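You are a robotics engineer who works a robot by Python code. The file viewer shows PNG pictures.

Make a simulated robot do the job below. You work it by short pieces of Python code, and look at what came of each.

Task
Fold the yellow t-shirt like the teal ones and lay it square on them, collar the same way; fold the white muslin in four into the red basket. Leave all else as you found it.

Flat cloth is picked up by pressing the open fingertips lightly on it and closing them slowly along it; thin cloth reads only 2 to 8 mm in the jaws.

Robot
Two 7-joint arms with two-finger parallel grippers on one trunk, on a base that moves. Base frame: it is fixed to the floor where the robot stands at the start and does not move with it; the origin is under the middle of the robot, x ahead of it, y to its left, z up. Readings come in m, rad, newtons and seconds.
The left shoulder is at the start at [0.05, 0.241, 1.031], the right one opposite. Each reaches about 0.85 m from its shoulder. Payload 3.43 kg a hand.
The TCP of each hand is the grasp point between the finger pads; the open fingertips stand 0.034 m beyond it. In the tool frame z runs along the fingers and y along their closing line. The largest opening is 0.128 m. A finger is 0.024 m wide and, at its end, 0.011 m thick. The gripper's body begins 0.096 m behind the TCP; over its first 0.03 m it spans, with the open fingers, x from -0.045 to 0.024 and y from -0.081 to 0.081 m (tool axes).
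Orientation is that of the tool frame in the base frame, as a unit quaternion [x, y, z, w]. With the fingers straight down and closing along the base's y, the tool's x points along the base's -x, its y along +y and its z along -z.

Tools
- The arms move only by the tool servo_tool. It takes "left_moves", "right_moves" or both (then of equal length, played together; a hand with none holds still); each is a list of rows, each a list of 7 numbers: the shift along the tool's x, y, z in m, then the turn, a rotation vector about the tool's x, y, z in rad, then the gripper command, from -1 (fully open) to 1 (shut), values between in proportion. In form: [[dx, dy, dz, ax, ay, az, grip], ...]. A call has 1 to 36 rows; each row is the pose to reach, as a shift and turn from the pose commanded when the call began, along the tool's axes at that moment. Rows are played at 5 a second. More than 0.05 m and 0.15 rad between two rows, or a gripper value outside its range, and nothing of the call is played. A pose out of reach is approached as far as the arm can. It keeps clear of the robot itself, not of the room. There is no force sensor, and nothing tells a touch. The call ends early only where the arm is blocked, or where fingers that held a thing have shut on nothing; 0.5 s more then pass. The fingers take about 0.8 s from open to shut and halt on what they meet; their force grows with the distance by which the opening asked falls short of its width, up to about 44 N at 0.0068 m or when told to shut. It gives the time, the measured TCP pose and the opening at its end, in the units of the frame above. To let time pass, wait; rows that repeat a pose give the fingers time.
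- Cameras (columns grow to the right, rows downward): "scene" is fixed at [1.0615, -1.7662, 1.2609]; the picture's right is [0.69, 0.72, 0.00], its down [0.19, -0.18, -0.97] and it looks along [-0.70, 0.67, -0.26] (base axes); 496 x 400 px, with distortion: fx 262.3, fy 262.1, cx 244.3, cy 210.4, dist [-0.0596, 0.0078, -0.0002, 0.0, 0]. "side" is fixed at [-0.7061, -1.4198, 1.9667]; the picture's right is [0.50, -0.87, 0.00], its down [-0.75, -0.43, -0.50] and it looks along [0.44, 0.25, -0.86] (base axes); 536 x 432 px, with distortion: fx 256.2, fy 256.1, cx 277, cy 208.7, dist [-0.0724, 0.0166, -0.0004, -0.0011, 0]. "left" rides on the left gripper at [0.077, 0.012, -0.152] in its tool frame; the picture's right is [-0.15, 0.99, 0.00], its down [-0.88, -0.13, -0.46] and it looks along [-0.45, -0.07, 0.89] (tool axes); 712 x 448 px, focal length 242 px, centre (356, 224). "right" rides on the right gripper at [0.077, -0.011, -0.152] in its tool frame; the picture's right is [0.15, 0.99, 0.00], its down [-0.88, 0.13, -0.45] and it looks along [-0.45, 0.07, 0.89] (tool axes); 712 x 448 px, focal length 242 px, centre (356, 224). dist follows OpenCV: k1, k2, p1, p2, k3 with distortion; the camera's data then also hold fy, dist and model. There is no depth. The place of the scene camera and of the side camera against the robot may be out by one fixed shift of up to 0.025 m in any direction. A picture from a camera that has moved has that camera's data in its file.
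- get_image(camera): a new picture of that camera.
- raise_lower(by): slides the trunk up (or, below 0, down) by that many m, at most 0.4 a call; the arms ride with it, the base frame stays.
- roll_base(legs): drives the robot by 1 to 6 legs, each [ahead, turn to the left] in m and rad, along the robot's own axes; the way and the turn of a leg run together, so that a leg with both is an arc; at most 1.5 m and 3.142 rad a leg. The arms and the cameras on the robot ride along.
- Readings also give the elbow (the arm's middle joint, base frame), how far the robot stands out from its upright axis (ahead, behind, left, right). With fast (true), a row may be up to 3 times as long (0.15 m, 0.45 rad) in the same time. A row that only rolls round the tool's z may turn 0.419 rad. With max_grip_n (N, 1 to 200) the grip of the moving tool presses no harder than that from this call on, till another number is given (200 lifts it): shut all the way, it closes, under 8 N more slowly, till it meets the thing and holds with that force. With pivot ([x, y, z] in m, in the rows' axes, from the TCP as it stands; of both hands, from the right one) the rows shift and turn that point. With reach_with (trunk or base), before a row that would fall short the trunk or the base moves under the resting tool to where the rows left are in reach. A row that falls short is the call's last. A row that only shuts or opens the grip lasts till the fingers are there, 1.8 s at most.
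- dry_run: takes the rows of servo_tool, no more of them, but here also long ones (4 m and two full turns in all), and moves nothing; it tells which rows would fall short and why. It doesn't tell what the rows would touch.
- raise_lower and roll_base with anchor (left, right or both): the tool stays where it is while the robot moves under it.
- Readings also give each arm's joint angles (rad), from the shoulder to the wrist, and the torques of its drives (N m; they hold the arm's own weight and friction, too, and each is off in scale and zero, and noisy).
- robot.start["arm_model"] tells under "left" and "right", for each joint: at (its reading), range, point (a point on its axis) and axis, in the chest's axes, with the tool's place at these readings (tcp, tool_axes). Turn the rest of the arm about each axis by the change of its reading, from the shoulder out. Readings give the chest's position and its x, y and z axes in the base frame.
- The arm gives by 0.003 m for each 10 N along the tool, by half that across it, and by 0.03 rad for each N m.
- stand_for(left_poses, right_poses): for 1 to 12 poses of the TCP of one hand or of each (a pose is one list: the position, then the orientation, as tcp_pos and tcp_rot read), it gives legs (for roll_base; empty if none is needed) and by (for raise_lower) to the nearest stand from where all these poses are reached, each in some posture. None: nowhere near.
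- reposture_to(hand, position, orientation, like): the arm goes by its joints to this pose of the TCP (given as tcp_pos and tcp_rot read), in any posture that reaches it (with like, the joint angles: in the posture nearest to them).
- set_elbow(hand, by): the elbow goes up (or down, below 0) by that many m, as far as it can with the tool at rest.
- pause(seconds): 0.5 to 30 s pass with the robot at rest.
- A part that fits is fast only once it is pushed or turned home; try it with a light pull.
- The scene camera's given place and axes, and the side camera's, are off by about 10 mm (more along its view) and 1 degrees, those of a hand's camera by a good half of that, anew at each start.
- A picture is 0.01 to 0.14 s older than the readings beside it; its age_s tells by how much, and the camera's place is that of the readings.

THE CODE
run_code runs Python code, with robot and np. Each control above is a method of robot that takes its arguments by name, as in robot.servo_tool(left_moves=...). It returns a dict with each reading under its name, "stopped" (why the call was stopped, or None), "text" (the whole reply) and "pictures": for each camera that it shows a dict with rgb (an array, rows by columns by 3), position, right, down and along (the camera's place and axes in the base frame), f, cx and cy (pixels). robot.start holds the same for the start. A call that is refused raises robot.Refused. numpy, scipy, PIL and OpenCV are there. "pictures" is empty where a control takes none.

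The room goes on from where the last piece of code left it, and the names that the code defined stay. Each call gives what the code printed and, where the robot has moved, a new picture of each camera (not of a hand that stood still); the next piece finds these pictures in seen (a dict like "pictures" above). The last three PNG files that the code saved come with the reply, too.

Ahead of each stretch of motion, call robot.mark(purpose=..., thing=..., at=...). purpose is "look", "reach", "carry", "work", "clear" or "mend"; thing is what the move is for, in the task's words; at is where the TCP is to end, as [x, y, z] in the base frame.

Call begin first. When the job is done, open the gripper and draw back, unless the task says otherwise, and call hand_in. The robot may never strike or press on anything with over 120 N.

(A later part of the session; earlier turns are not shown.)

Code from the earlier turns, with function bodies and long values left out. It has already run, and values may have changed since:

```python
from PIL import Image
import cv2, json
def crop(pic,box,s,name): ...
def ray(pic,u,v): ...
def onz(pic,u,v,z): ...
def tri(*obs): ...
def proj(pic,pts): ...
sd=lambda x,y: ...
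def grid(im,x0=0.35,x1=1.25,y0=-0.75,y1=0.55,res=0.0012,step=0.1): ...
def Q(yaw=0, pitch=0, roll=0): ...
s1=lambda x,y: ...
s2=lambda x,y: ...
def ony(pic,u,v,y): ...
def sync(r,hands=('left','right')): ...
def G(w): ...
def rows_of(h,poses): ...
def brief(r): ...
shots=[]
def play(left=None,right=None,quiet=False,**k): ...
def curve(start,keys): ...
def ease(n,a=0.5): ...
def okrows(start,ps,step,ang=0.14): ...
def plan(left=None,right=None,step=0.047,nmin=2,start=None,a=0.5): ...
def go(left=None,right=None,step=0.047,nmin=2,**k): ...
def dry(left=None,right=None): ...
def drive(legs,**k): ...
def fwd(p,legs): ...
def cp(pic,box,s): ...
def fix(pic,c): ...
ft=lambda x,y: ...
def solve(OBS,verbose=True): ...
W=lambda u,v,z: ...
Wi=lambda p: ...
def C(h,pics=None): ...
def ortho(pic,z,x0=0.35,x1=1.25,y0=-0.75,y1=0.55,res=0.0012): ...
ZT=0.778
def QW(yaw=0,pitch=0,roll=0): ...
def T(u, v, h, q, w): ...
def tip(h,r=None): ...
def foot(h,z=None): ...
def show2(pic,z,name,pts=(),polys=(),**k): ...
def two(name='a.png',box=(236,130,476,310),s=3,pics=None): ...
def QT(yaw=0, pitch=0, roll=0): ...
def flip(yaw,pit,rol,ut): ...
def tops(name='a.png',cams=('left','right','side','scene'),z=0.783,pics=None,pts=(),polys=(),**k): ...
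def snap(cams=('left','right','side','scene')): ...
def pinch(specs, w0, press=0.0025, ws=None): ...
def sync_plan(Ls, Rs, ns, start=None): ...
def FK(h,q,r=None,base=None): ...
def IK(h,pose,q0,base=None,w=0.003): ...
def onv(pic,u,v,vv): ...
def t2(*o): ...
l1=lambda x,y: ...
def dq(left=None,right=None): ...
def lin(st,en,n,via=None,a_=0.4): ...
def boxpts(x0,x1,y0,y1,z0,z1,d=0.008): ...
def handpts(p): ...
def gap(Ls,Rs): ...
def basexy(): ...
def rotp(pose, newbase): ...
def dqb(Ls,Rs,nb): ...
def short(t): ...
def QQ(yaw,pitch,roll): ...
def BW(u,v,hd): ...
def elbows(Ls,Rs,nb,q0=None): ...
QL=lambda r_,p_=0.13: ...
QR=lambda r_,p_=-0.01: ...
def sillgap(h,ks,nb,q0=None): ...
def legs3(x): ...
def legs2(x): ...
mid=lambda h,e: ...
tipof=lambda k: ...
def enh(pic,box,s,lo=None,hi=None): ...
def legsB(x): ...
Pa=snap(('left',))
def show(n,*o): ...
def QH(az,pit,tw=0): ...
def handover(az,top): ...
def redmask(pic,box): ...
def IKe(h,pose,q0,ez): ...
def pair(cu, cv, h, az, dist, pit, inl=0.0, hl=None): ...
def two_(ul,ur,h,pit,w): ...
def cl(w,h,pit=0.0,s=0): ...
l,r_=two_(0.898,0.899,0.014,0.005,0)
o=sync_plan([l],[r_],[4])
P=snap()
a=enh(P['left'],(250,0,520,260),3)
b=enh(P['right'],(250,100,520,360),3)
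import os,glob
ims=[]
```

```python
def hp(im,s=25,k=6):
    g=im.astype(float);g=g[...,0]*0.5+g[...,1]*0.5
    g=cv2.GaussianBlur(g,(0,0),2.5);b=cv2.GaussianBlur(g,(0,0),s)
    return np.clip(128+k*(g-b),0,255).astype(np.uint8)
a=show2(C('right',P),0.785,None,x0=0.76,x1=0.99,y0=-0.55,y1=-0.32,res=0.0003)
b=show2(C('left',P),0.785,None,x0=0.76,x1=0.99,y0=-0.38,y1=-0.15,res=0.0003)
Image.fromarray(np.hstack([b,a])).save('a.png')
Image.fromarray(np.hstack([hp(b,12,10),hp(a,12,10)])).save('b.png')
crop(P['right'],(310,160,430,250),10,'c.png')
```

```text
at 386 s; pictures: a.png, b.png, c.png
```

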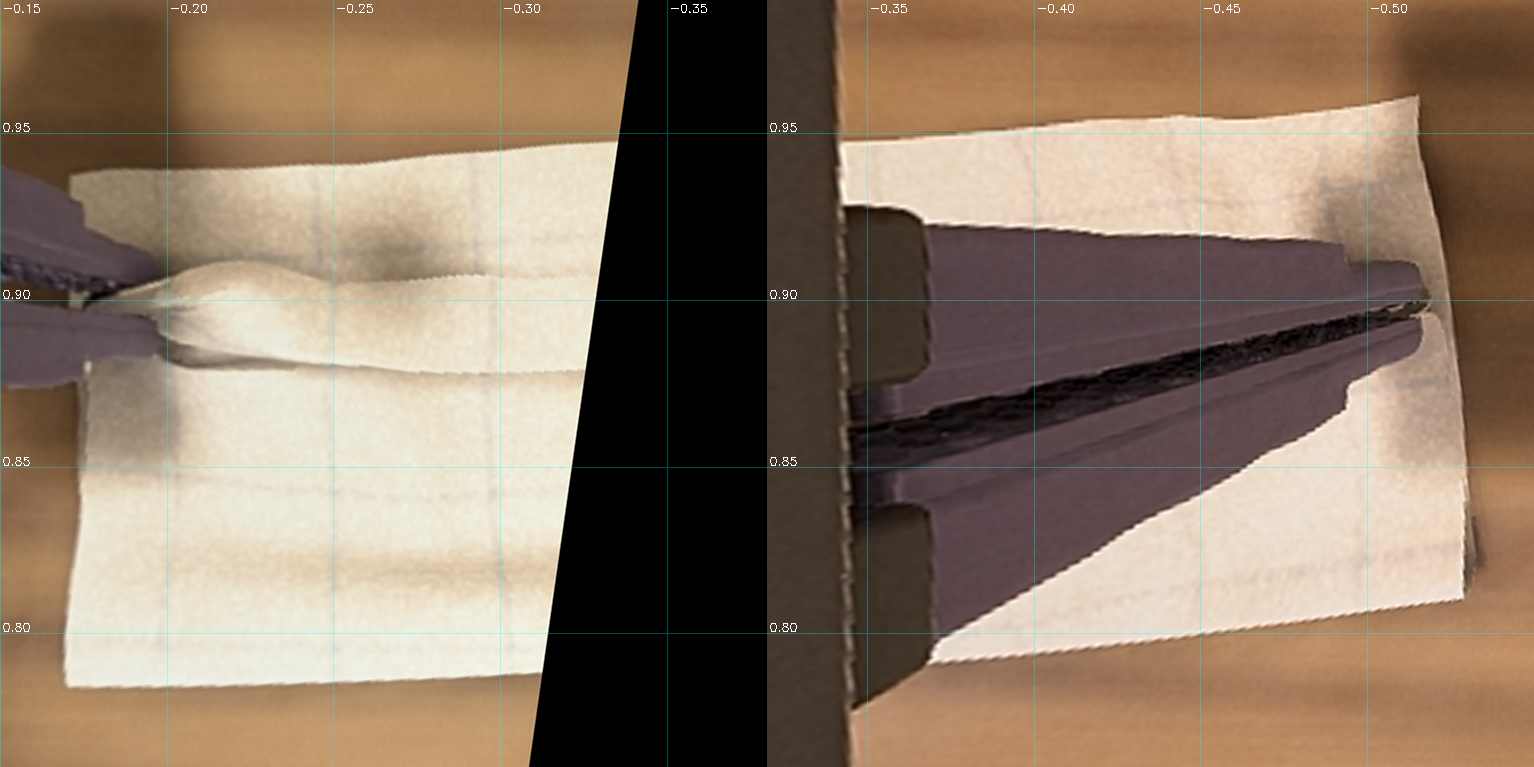

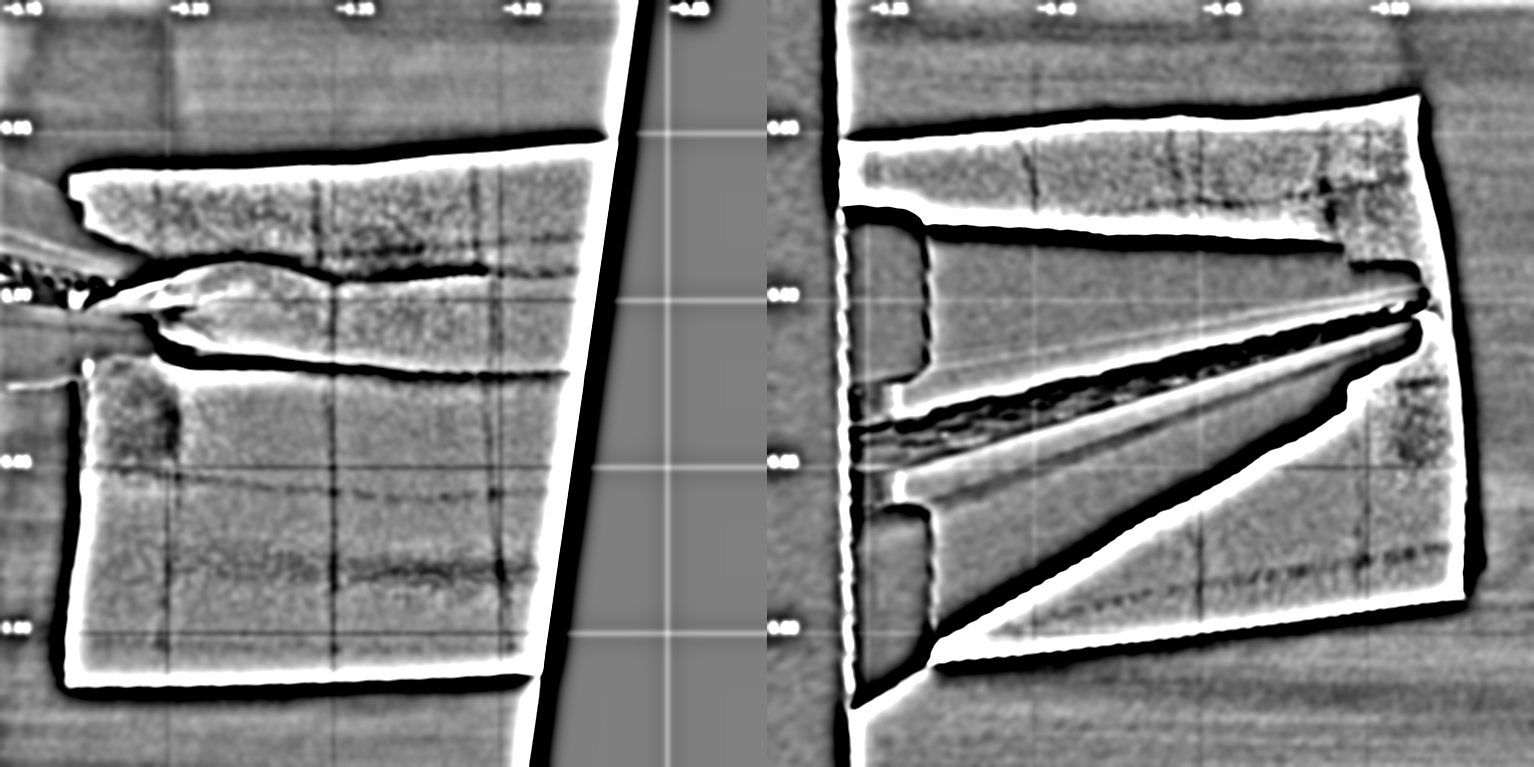

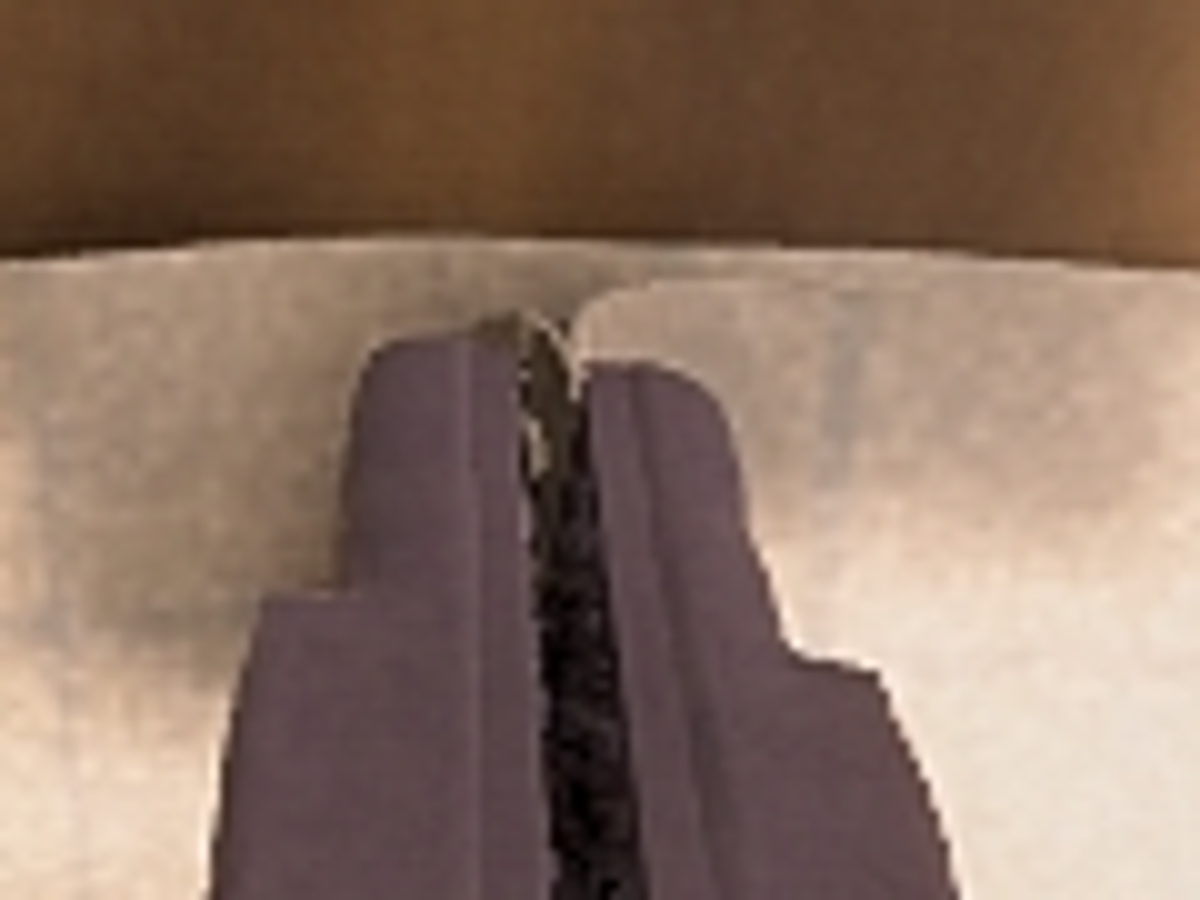

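```python
robot.mark(purpose='mend',thing='white muslin',at=[float(x) for x in W(0.878,-0.185,ZT+0.065+0.034)])
vl,vr=-0.186,-0.508
l,r_=two_(0.878,0.872,0.065,0.0,0)
o=sync_plan([l],[r_],[4])
r=play(**o)
P=snap()
crop(P['left'],(220,0,520,250),4,'a.png')
crop(P['right'],(270,130,500,330),5,'c.png')
crop(P['scene'],(405,200,485,275),12,'b.png')
```

```text
t 387.1 stopped None
  left [ 0.8903 -0.1181  0.8777] err [ 0.0006 -0.0002  0.0007] w 0.007 elbow [0.668, 0.082, 1.092] q [1.801, 0.511, -1.669, 1.354, -1.379, 1.634, -0.695]
  right [ 0.9092 -0.4401  0.8776] err [ 0.0007 -0.0007  0.0006] w 0.003 elbow [0.704, -0.658, 1.085] q [1.77, 0.476, -1.621, 1.314, 1.733, -1.656, -0.764]
  base [0.3588, -0.3085, 0.04] chest [0.3604, -0.3066, 1.0299]
at 387 s; pictures: scene, right, left, side, a.png, c.png, b.png
```

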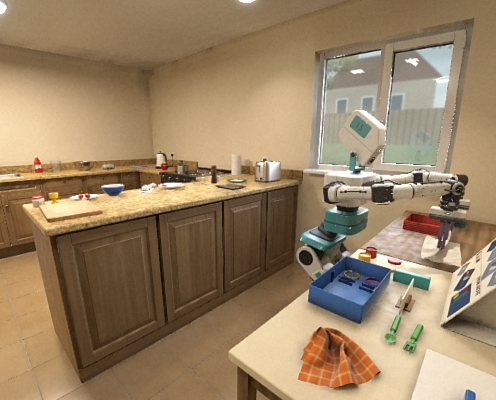

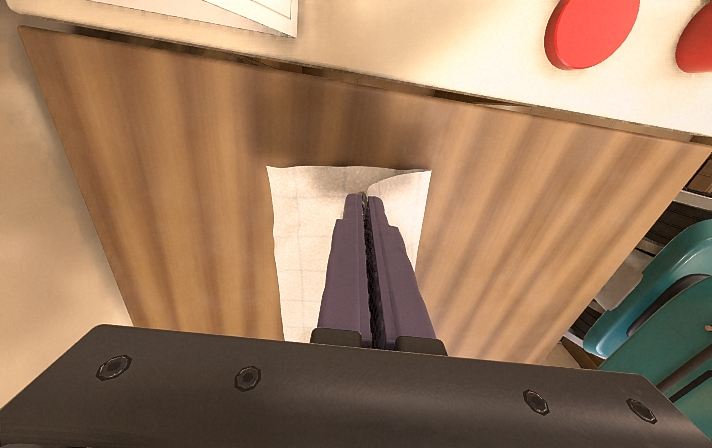

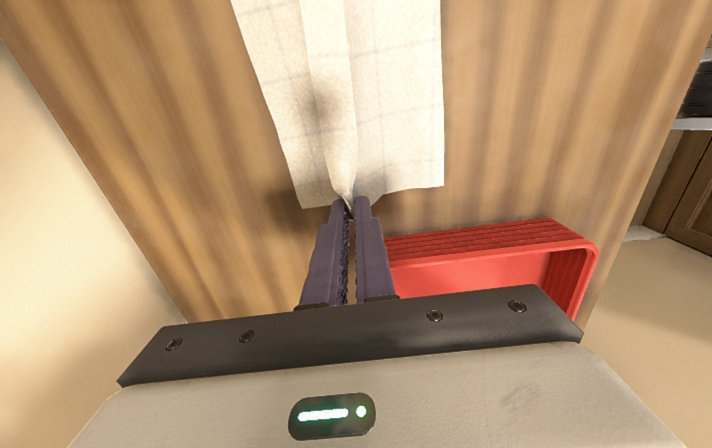

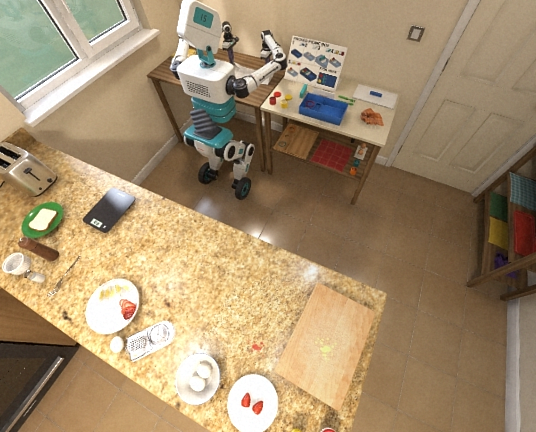

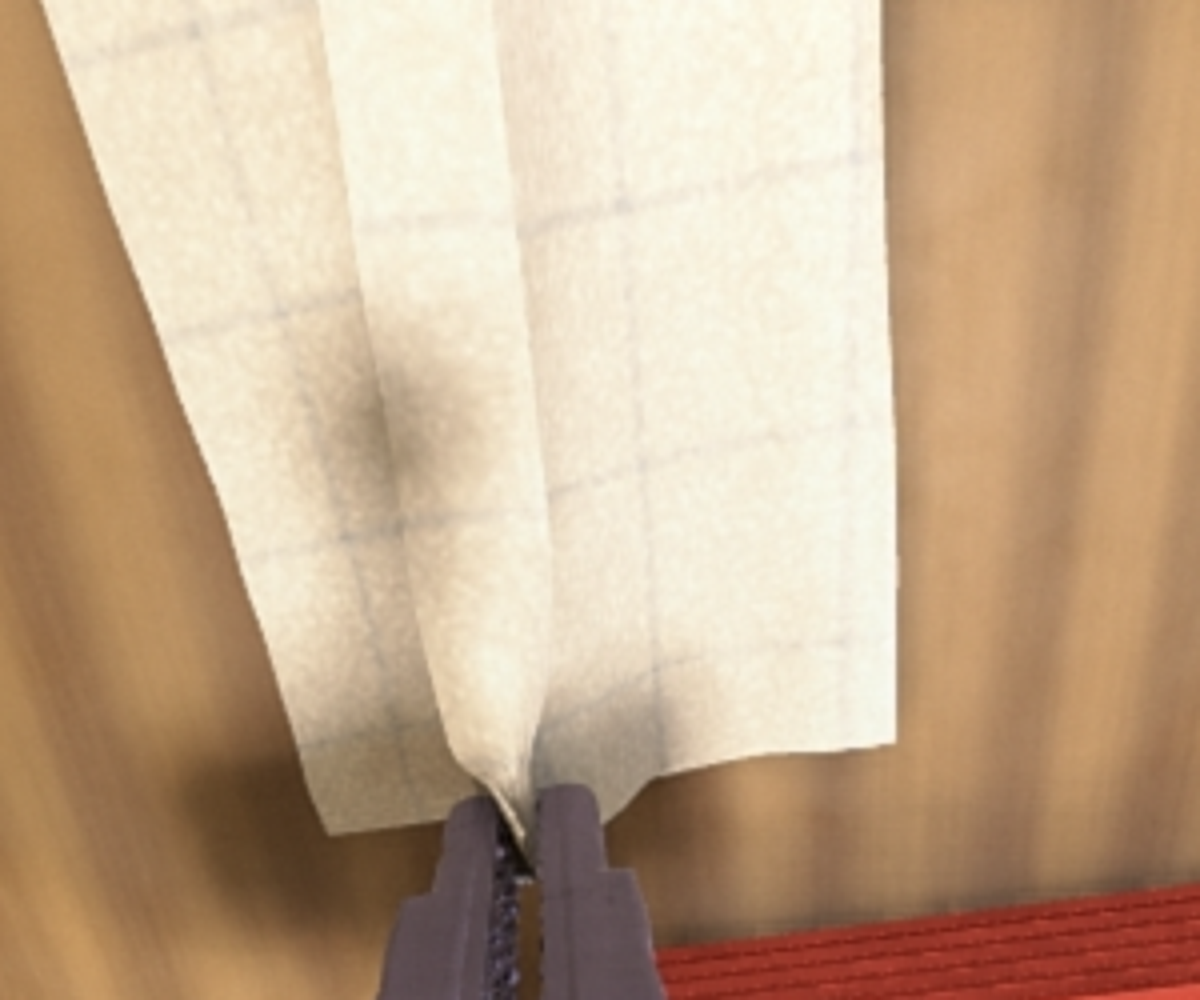

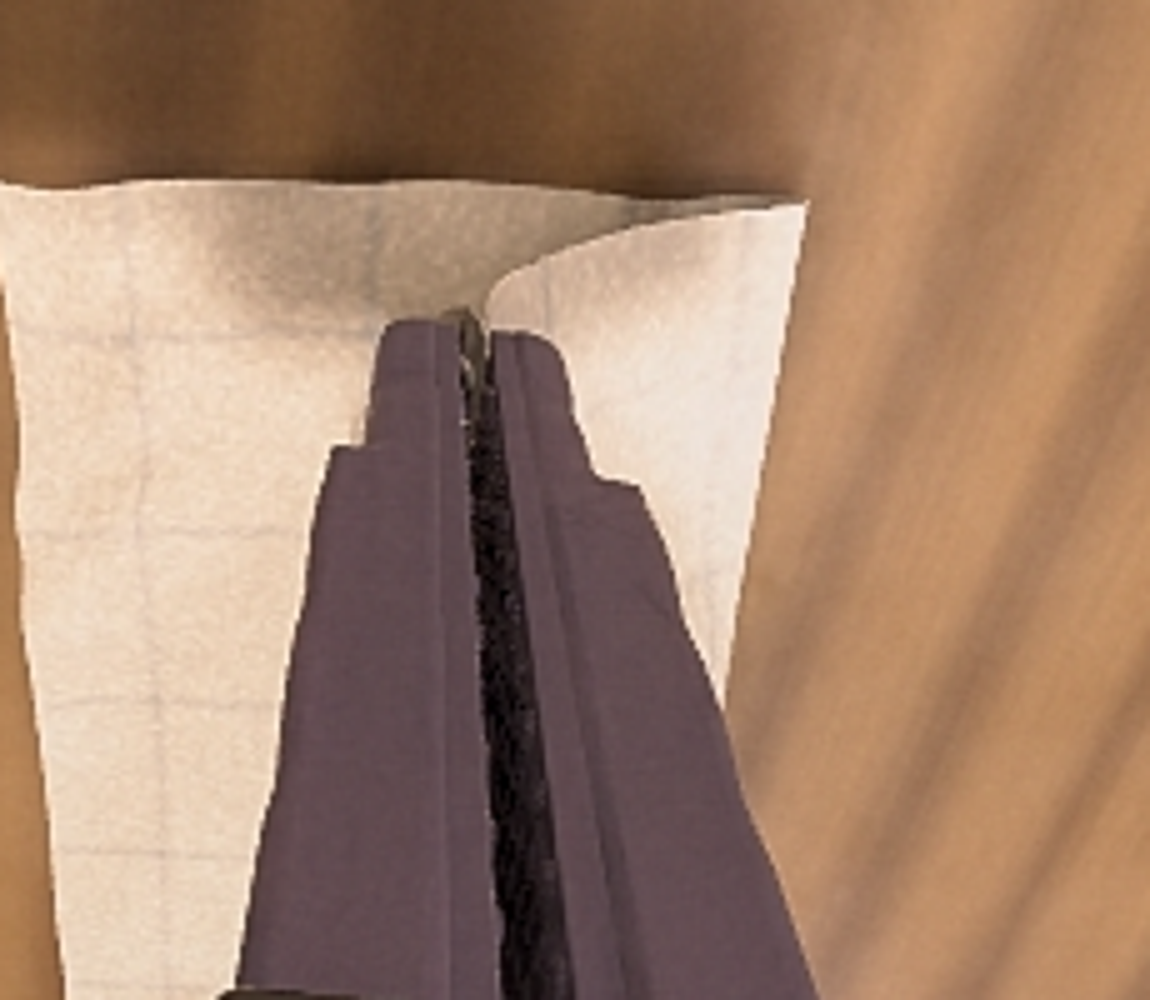

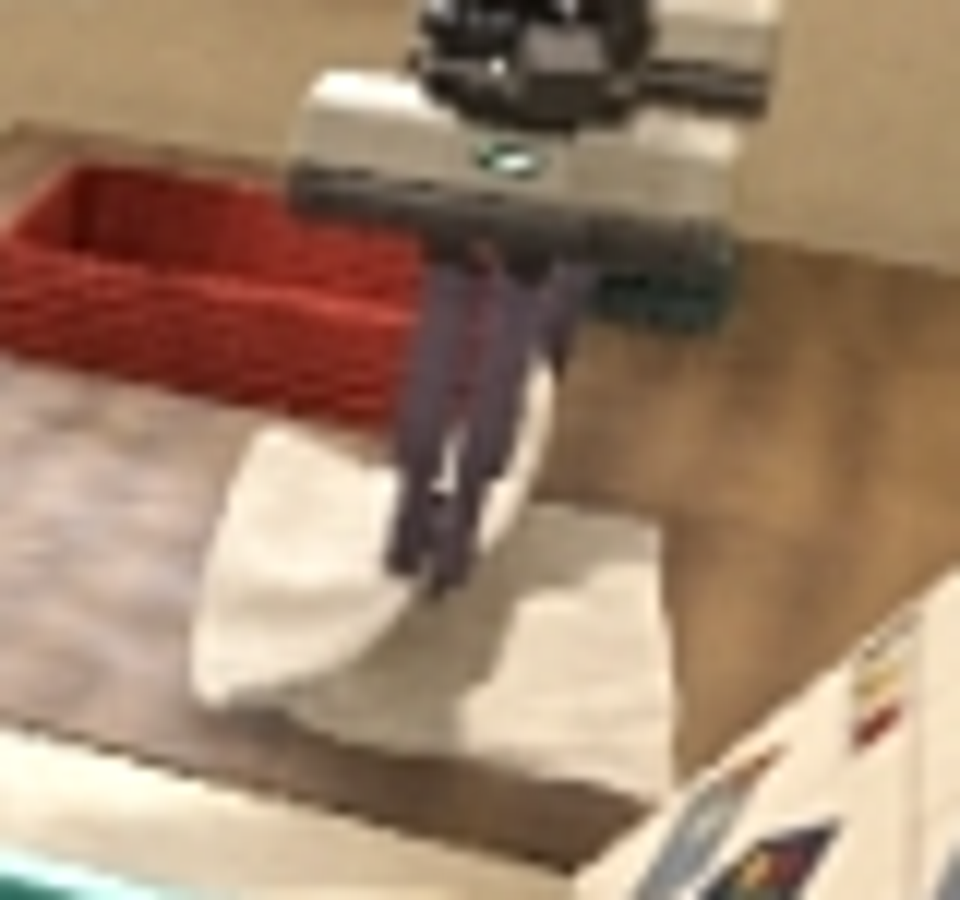

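```python
cL=C('left',P);A_=cp(cL,(220,0,520,250),4)
def hh(p1,p2,d):
    best=None
    for h in np.arange(-0.03,0.12,0.0005):
        a=Wi(onz(*A_(*p1),ZT+h));b=Wi(onz(*A_(*p2),ZT+h))
        e=abs(np.linalg.norm(a-b)-d)
        if best is None or e<best[0]: best=(e,h,a,b)
    return round(best[1],4),np.round(best[2][:2],4),np.round(best[3][:2],4)
a=Wi(onz(*A_(275,312),ZT+0.003));b=Wi(onz(*A_(345,540),ZT+0.003));d=np.linalg.norm(a-b);print(a,b,d,Wi(P['left']['position']))
for nm,p1,p2 in [('band far',(358,228),(402,526)),('band mid',(440,220),(475,518)),('band near',(515,220),(545,515)),('main at band',(525,233),(550,492)),('line5',(625,205),(643,462)),('mid',(750,175),(770,440)),('line4',(852,158),(848,428))]:
    print(nm,hh(p1,p2,d))
Image.fromarray(enh(P['left'],(270,0,400,230),6,130,255)).save('a.png')
crop(P['side'],(215,35,285,90),14,'b.png')
```

```text
[ 0.9189 -0.2943  0.781 ] [ 0.9147 -0.2453  0.781 ] 0.04919409298438112 [ 0.8668 -0.2644  1.0303]
band far (np.float64(0.05), array([ 0.891 , -0.2997]), array([ 0.8935, -0.2506]))
band mid (np.float64(0.049), array([ 0.8766, -0.299 ]), array([ 0.879 , -0.2499]))
band near (np.float64(0.047), array([ 0.8635, -0.2974]), array([ 0.8652, -0.2483]))
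main at band (np.float64(0.017), array([ 0.8618, -0.2991]), array([ 0.8635, -0.25  ]))
line5 (np.float64(0.01), array([ 0.8404, -0.3019]), array([ 0.8413, -0.2528]))
mid (np.float64(0.015), array([ 0.8154, -0.3027]), array([ 0.8131, -0.2535]))
line4 (np.float64(0.0145), array([ 0.7948, -0.3027]), array([ 0.7956, -0.2535]))
at 387 s; pictures: a.png, b.png
```

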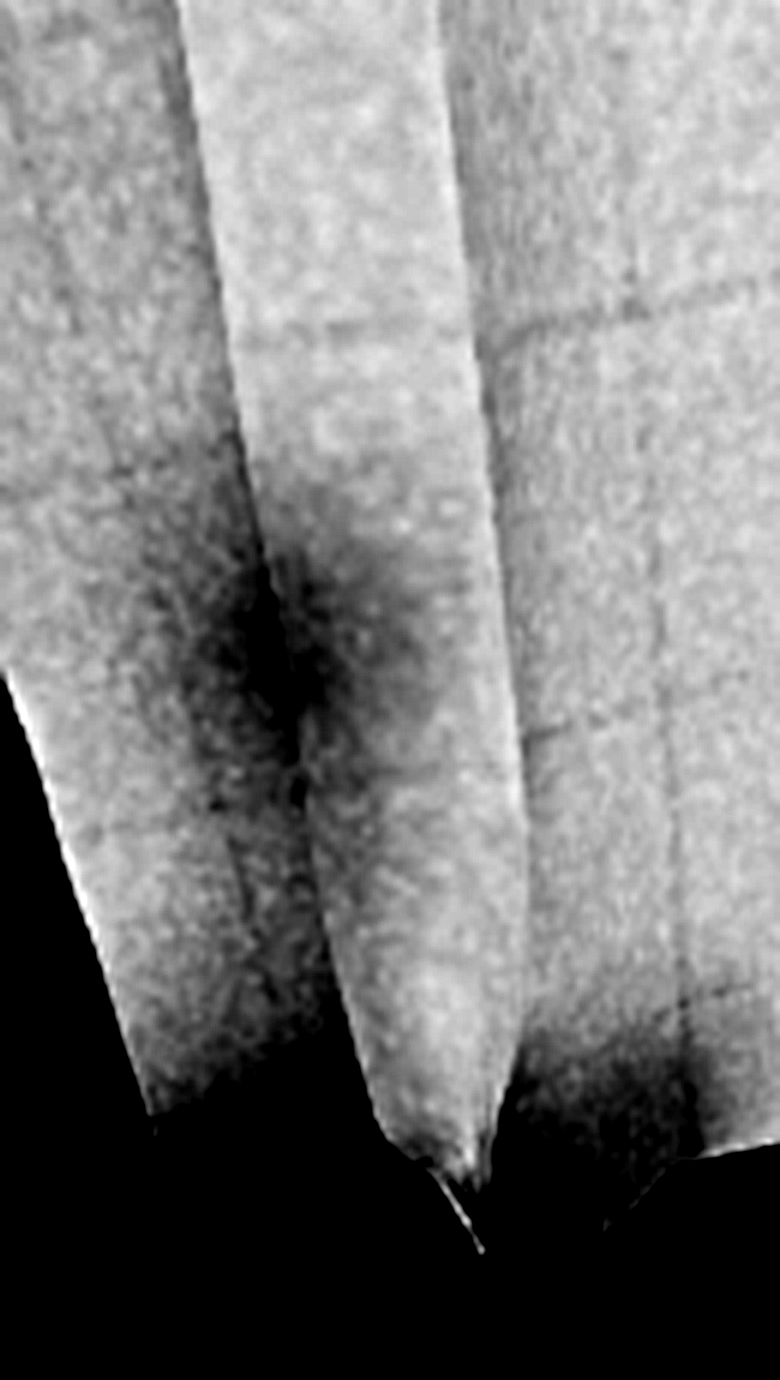

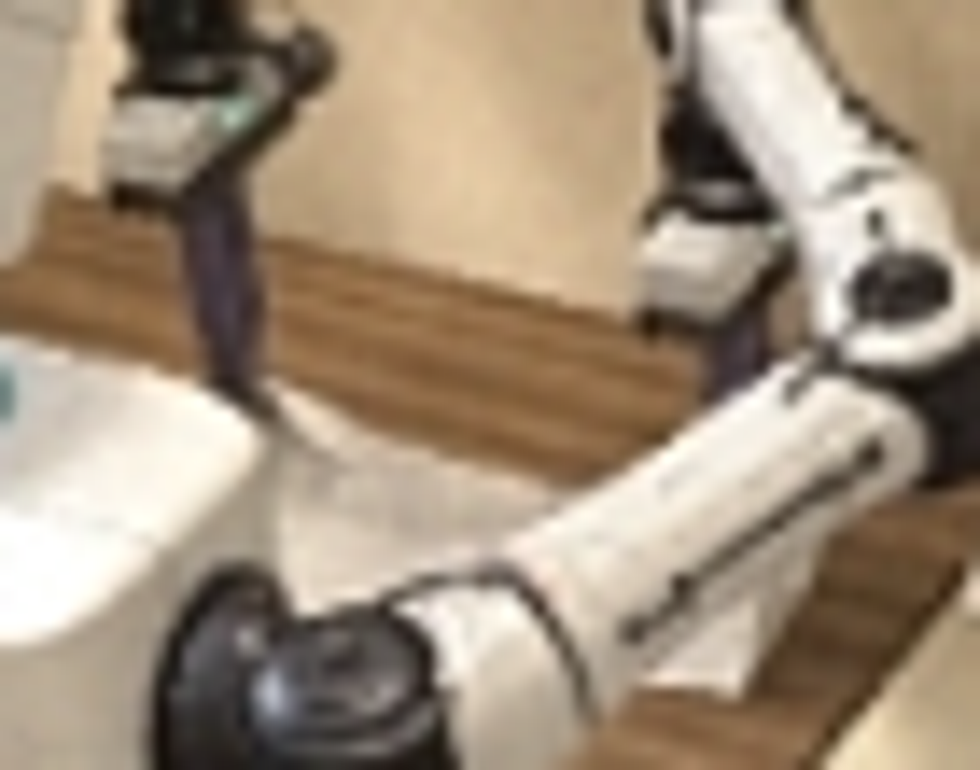

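```python
Lk=[T(0.882,vl,0.07,QT(1.57,-0.6,0),0)]
Rk=[T(0.876,vr,0.07,QT(1.57,-0.25,0),0)]
o=sync_plan(Lk,Rk,[5])
t_=dq(**o);print(t_)
if 'every row' in t_:
    r=play(**o)
    P=snap()
    crop(P['left'],(220,0,520,250),4,'a.png')
    crop(P['right'],(240,130,470,330),5,'c.png')
    crop(P['scene'],(405,200,485,275),12,'b.png')
```

```text
left hand would fall short: row 4, 5 (row 4: joint 6 at its end (1 is at the shoulder); short by 0.002 m and 0.052 rad; no clear posture reaches the last pose from here; it does with the base 0.1 m ahead and 0.0 to the left; it does with the tool turned by [0.035, -0.524, 0.0] rad about the base axes; with reach_with the robot looks for a place from which the rows are in reach)
at 387 s; pictures: scene, side
```

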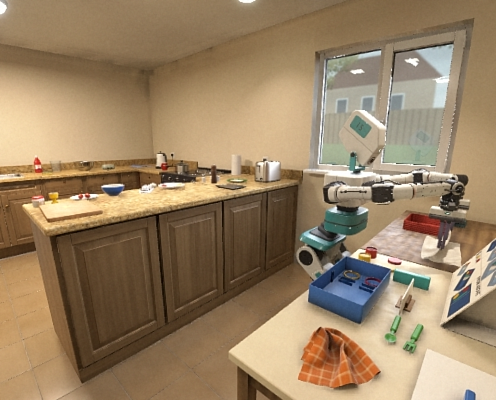

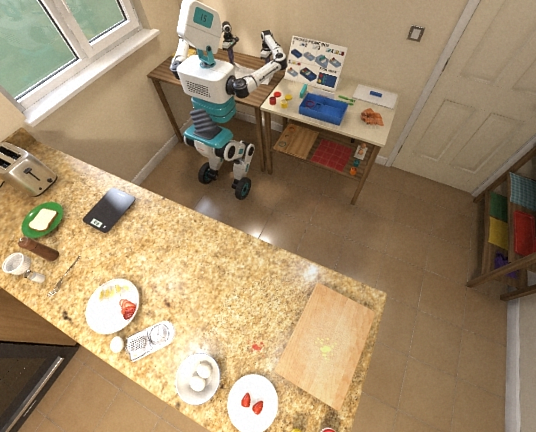

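```python
for pl in (-0.42,-0.38,-0.34):
    Lk=[T(0.876,vl,0.075,QT(1.57,pl,0),0)]
    Rk=[T(0.872,vr,0.075,QT(1.57,-0.3,0),0)]
    o=sync_plan(Lk,Rk,[4])
    t_=dq(**o);print(pl,t_[:80])
    if 'every row' in t_: break
if 'every row' in t_:
    r=play(**o)
    P=snap()
    crop(P['left'],(220,0,520,250),4,'a.png')
    crop(P['right'],(240,130,470,330),5,'c.png')
    crop(P['scene'],(405,200,485,275),12,'b.png')
```

```text
-0.42 every row is in reach
t 388.6 stopped None
  left [ 0.9017 -0.1165  0.8842] err [0.0002 0.0005 0.0002] w 0.0068 elbow [0.706, -0.037, 1.078] q [1.737, 0.106, -1.794, 0.463, -1.141, 2.014, -1.148]
  right [ 0.9196 -0.4388  0.8855] err [ 0.0011 -0.0002  0.    ] w 0.003 elbow [0.726, -0.575, 1.079] q [1.73, 0.202, -1.628, 0.721, 1.84, -1.934, -1.051]
  base [0.3588, -0.3085, 0.04] chest [0.3604, -0.3065, 1.0311]
at 389 s; pictures: scene, right, left, side, a.png, c.png, b.png
```

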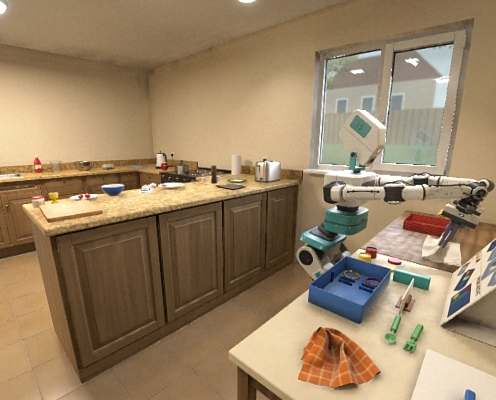

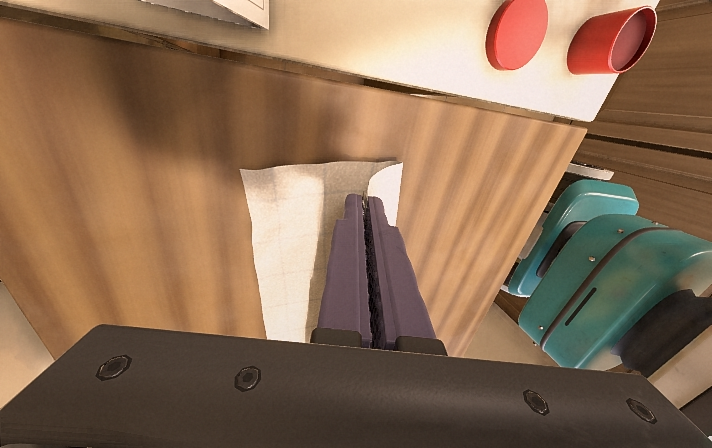

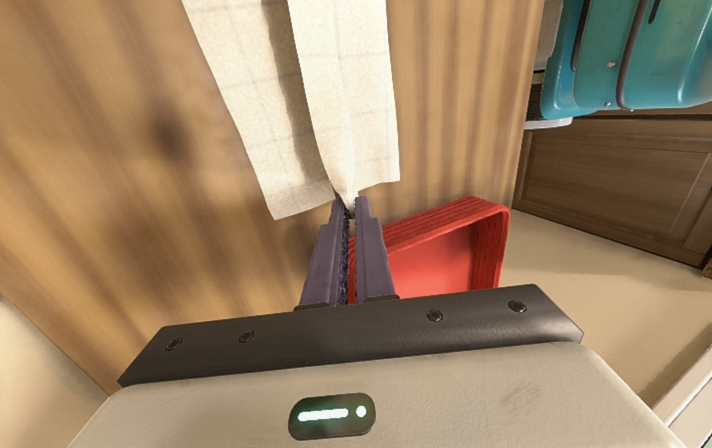

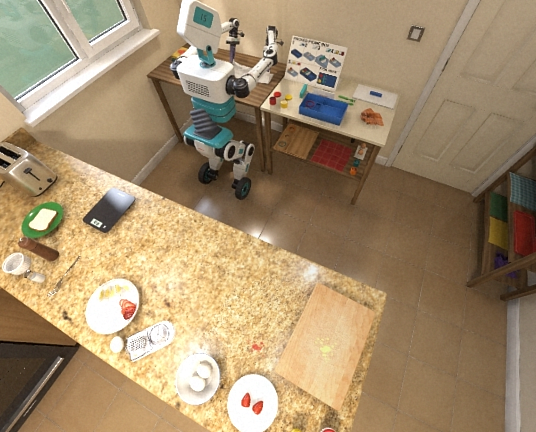

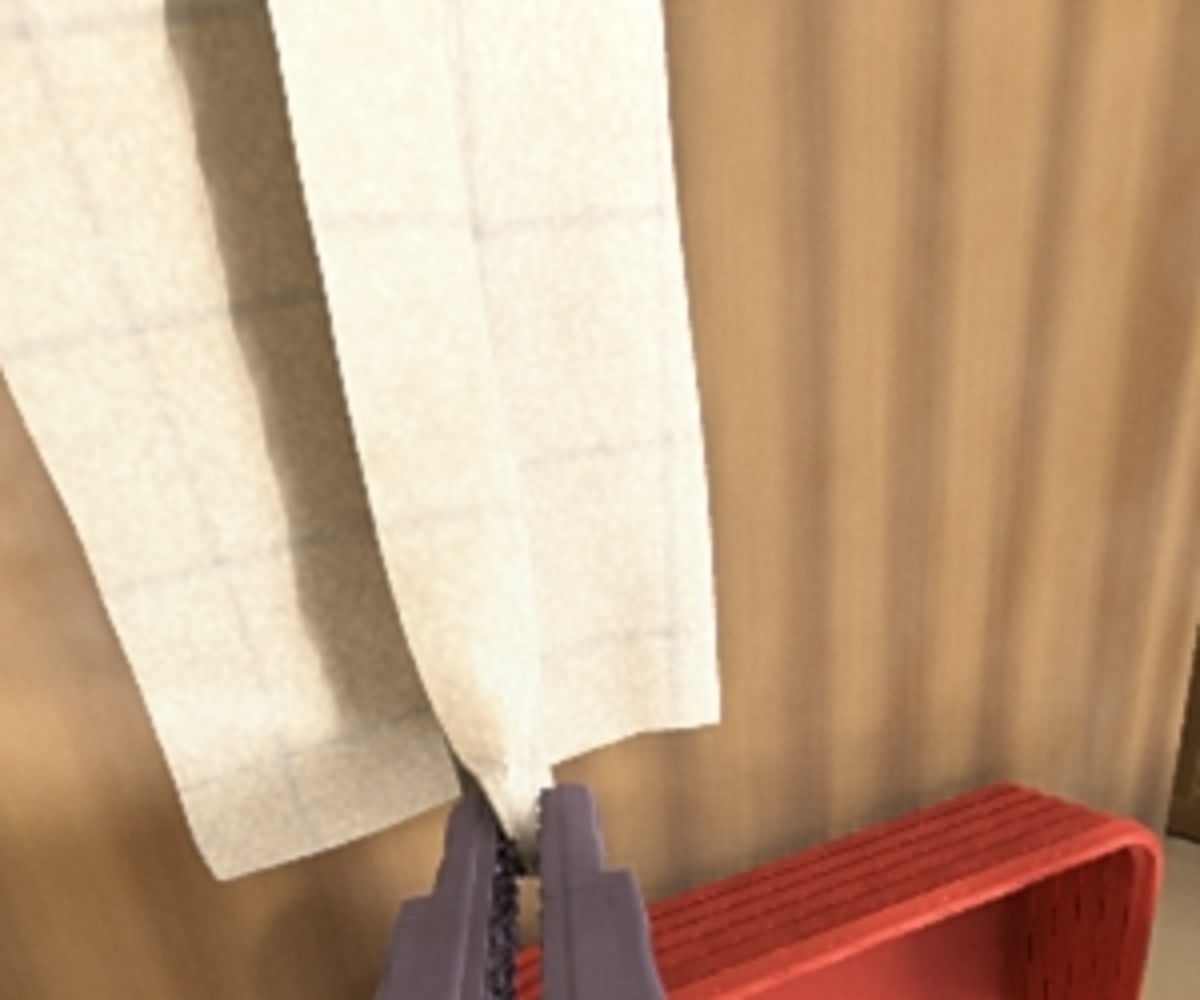

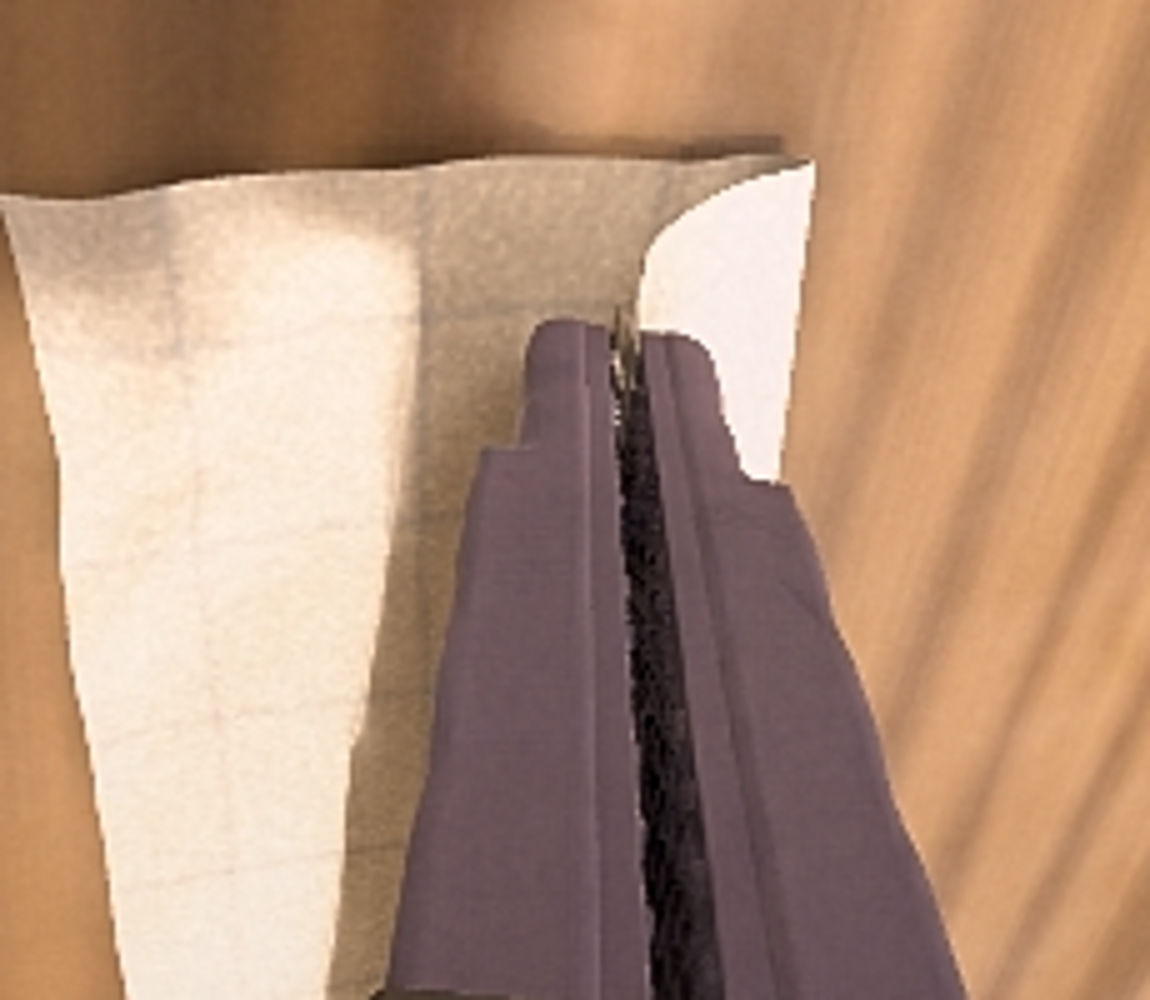

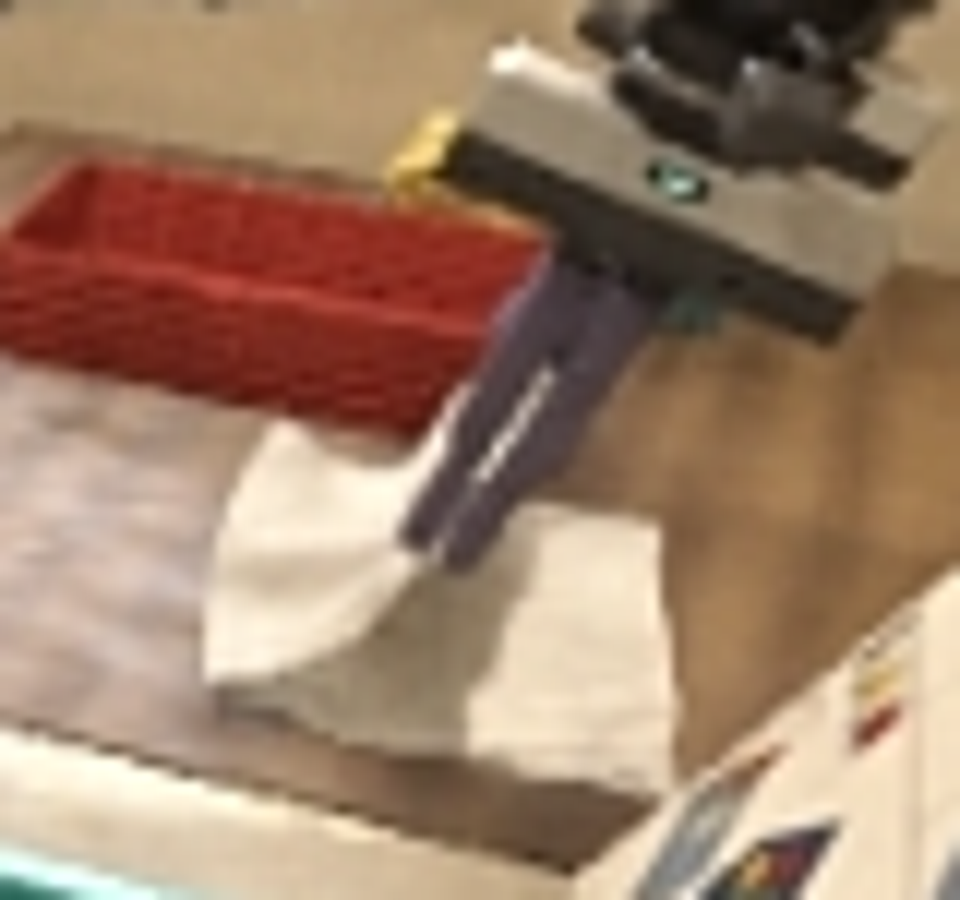

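```python
robot.mark(purpose='mend',thing='white muslin',at=[float(x) for x in W(0.922,-0.184,ZT+0.05)])
Lk=[T(0.897,-0.185,0.056,QT(1.57,-0.36,0),0),T(0.911,-0.184,0.032,QT(1.57,-0.32,0),0),T(0.913,-0.184,0.018,QT(1.57,-0.3,0),0)]
Rk=[T(0.893,-0.506,0.055,QT(1.57,-0.15,0),0),T(0.908,-0.504,0.032,QT(1.57,0.0,0),0),T(0.912,-0.503,0.016,QT(1.57,0.08,0),0)]
o=sync_plan(Lk,Rk,[2,2,2])
t_=dq(**o);print(t_)
if 'every row' in t_:
    r=play(**o)
    P=snap()
    tops('a.png',cams=('left','right'),pics=P,z=0.784,x0=0.75,x1=1.0,y0=-0.56,y1=-0.14,res=0.0006,polys=[foot('left')[:4],foot('left')[4:],foot('right')[:4],foot('right')[4:]])
    crop(P['left'],(220,0,520,250),4,'b.png')
```

```text
every row is in reach
t 390.4 stopped None
  left [ 0.9346 -0.1124  0.8282] err [ 0.0001  0.0001 -0.0003] w 0.0068 elbow [0.71, -0.046, 1.053] q [1.656, 0.079, -1.822, 0.401, -1.21, 1.838, -1.211]
  right [ 0.9459 -0.4322  0.8285] err [ 0.0006 -0.0006  0.0006] w 0.003 elbow [0.713, -0.644, 1.065] q [1.691, 0.429, -1.672, 1.234, 1.641, -1.503, -0.806]
  base [0.3588, -0.3085, 0.04] chest [0.3604, -0.3064, 1.0316]
at 390 s; pictures: scene, right, left, side, a.png, b.png
```

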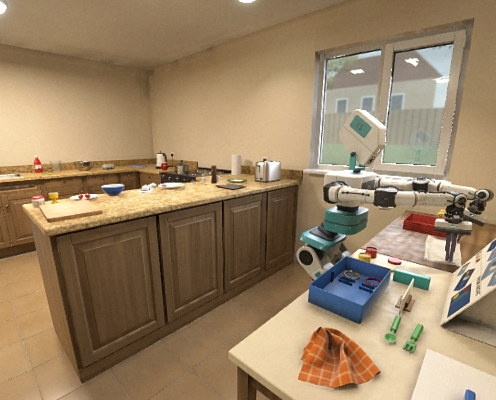

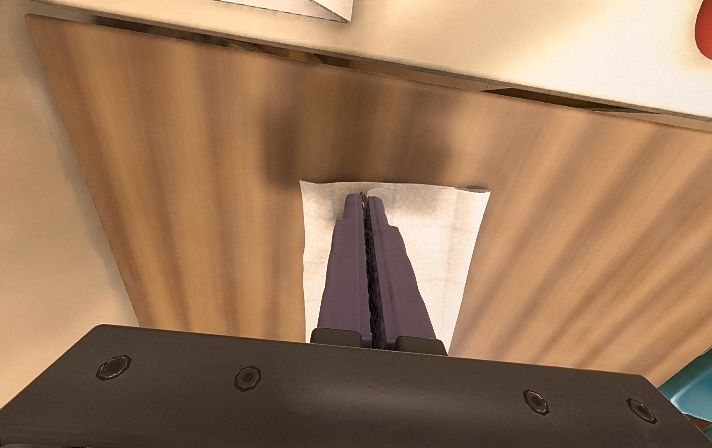

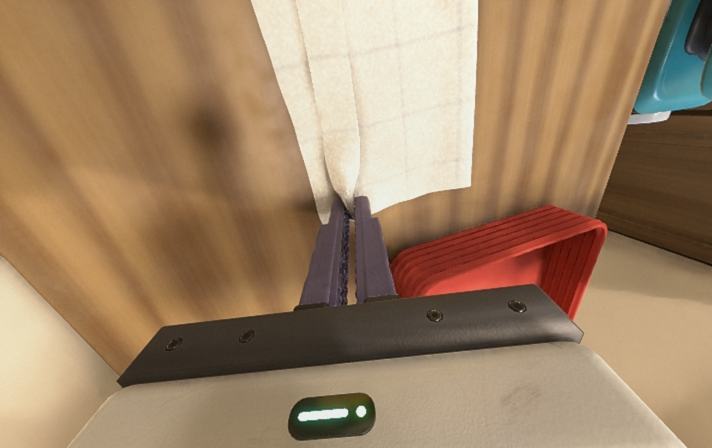

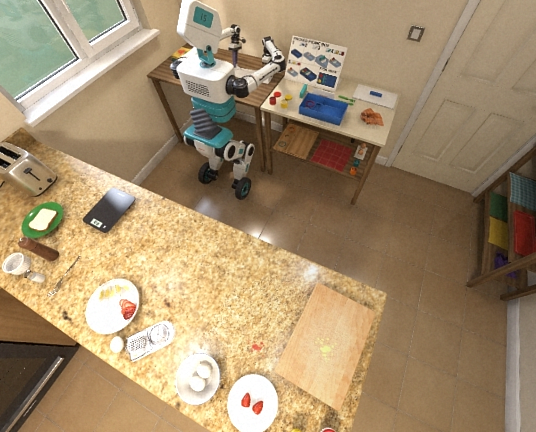

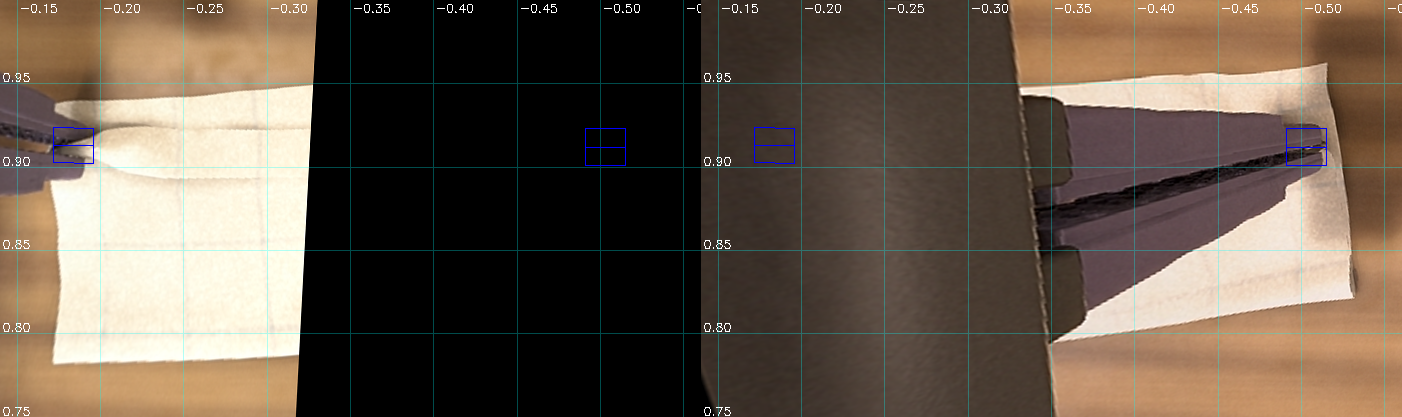

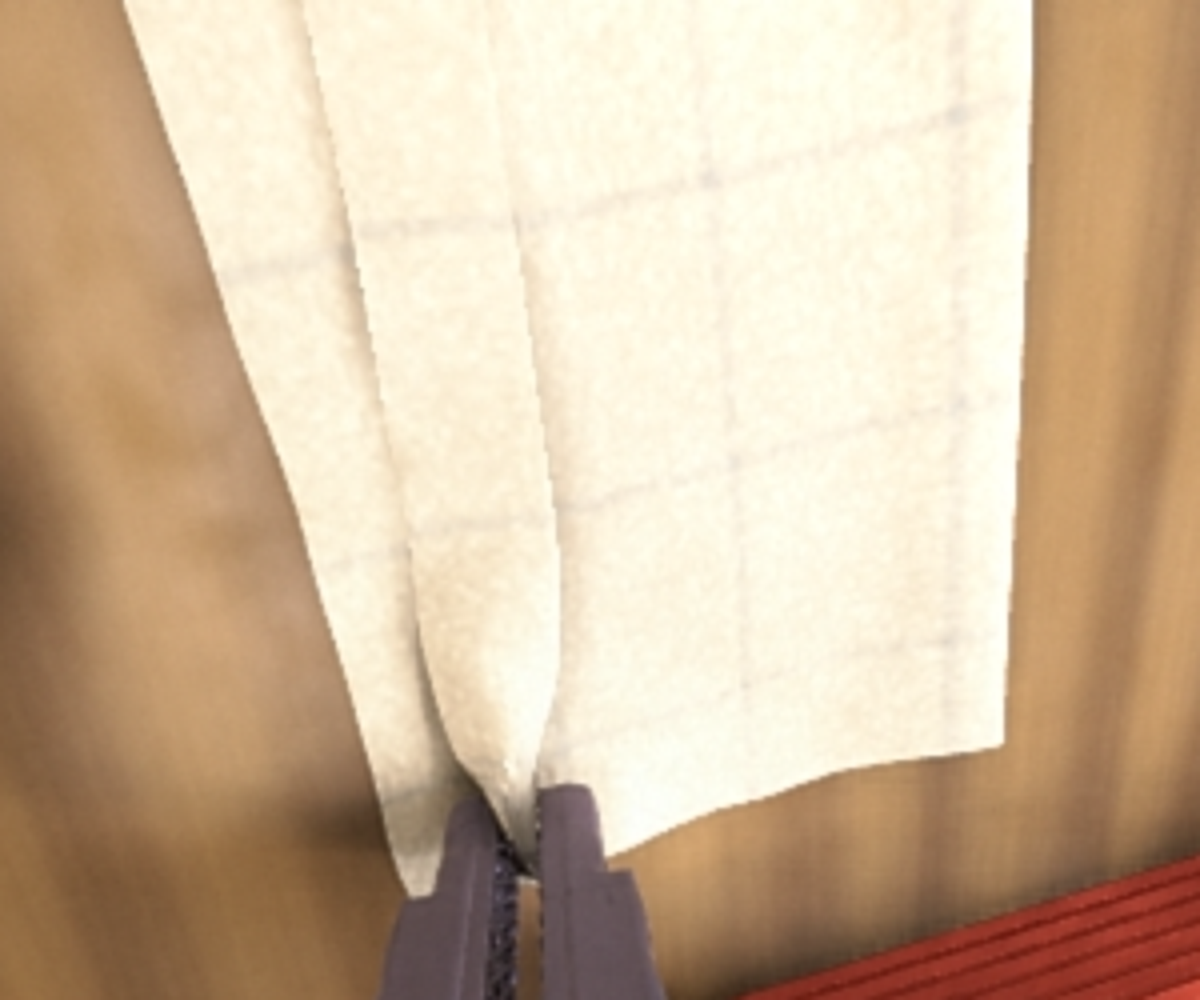

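```python
robot.mark(purpose='clear',thing='white muslin',at=[float(x) for x in W(0.93,-0.2,ZT+0.10)])
def rel(u,v,h,pit,w,w0):
    # near finger stays put while the jaws open to w
    q=QT(1.57,pit,0);d=max(w-w0,0)/2
    return T(u+d*np.cos(pit),v,h+d*np.sin(pit),q,w)
Ls=[rel(0.919,-0.184,0.019,-0.3,0,0.007),rel(0.924,-0.184,0.02,-0.28,0,0.007),rel(0.925,-0.184,0.022,-0.25,0.018,0.007),rel(0.926,-0.184,0.024,-0.22,0.032,0.007),rel(0.927,-0.184,0.028,-0.2,0.042,0.007),rel(0.928,-0.184,0.036,-0.17,0.044,0.007),rel(0.928,-0.186,0.055,-0.1,0.044,0.007),rel(0.92,-0.192,0.075,-0.02,0.042,0.007)]
Rs=[rel(0.913,-0.503,0.018,0.1,0,0.003),rel(0.914,-0.503,0.019,0.1,0,0.003),rel(0.914,-0.503,0.019,0.1,0.018,0.003),rel(0.914,-0.503,0.019,0.1,0.032,0.003),rel(0.914,-0.503,0.02,0.1,0.044,0.003),rel(0.914,-0.503,0.028,0.1,0.046,0.003),rel(0.914,-0.501,0.05,0.07,0.046,0.003),rel(0.912,-0.495,0.072,0.04,0.042,0.003)]
t_=dq(Ls,Rs);print(t_)
if 'every row' in t_:
    r=play(Ls,Rs)
    P=snap()
    tops('a.png',cams=('left','right'),pics=P,z=0.784,x0=0.75,x1=1.0,y0=-0.56,y1=-0.14,res=0.0006)
    crop(P['left'],(240,0,540,250),4,'b.png');crop(P['right'],(270,130,500,350),4,'c.png')
```

```text
every row is in reach
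t 392.7 stopped None
  left [ 0.9508 -0.1189  0.8866] err [ 0.0006  0.0004 -0.    ] w 0.042 elbow [0.689, 0.021, 1.11] q [1.854, 0.297, -1.84, 0.916, -1.237, 1.607, -0.944]
  right [ 0.9656 -0.4221  0.8854] err [ 0.0002 -0.0001  0.0006] w 0.0418 elbow [0.72, -0.606, 1.086] q [1.758, 0.302, -1.614, 0.983, 1.686, -1.646, -0.922]
  base [0.3588, -0.3085, 0.04] chest [0.3603, -0.3066, 1.0304]
at 393 s; pictures: scene, right, left, side, a.png, b.png, c.png
```

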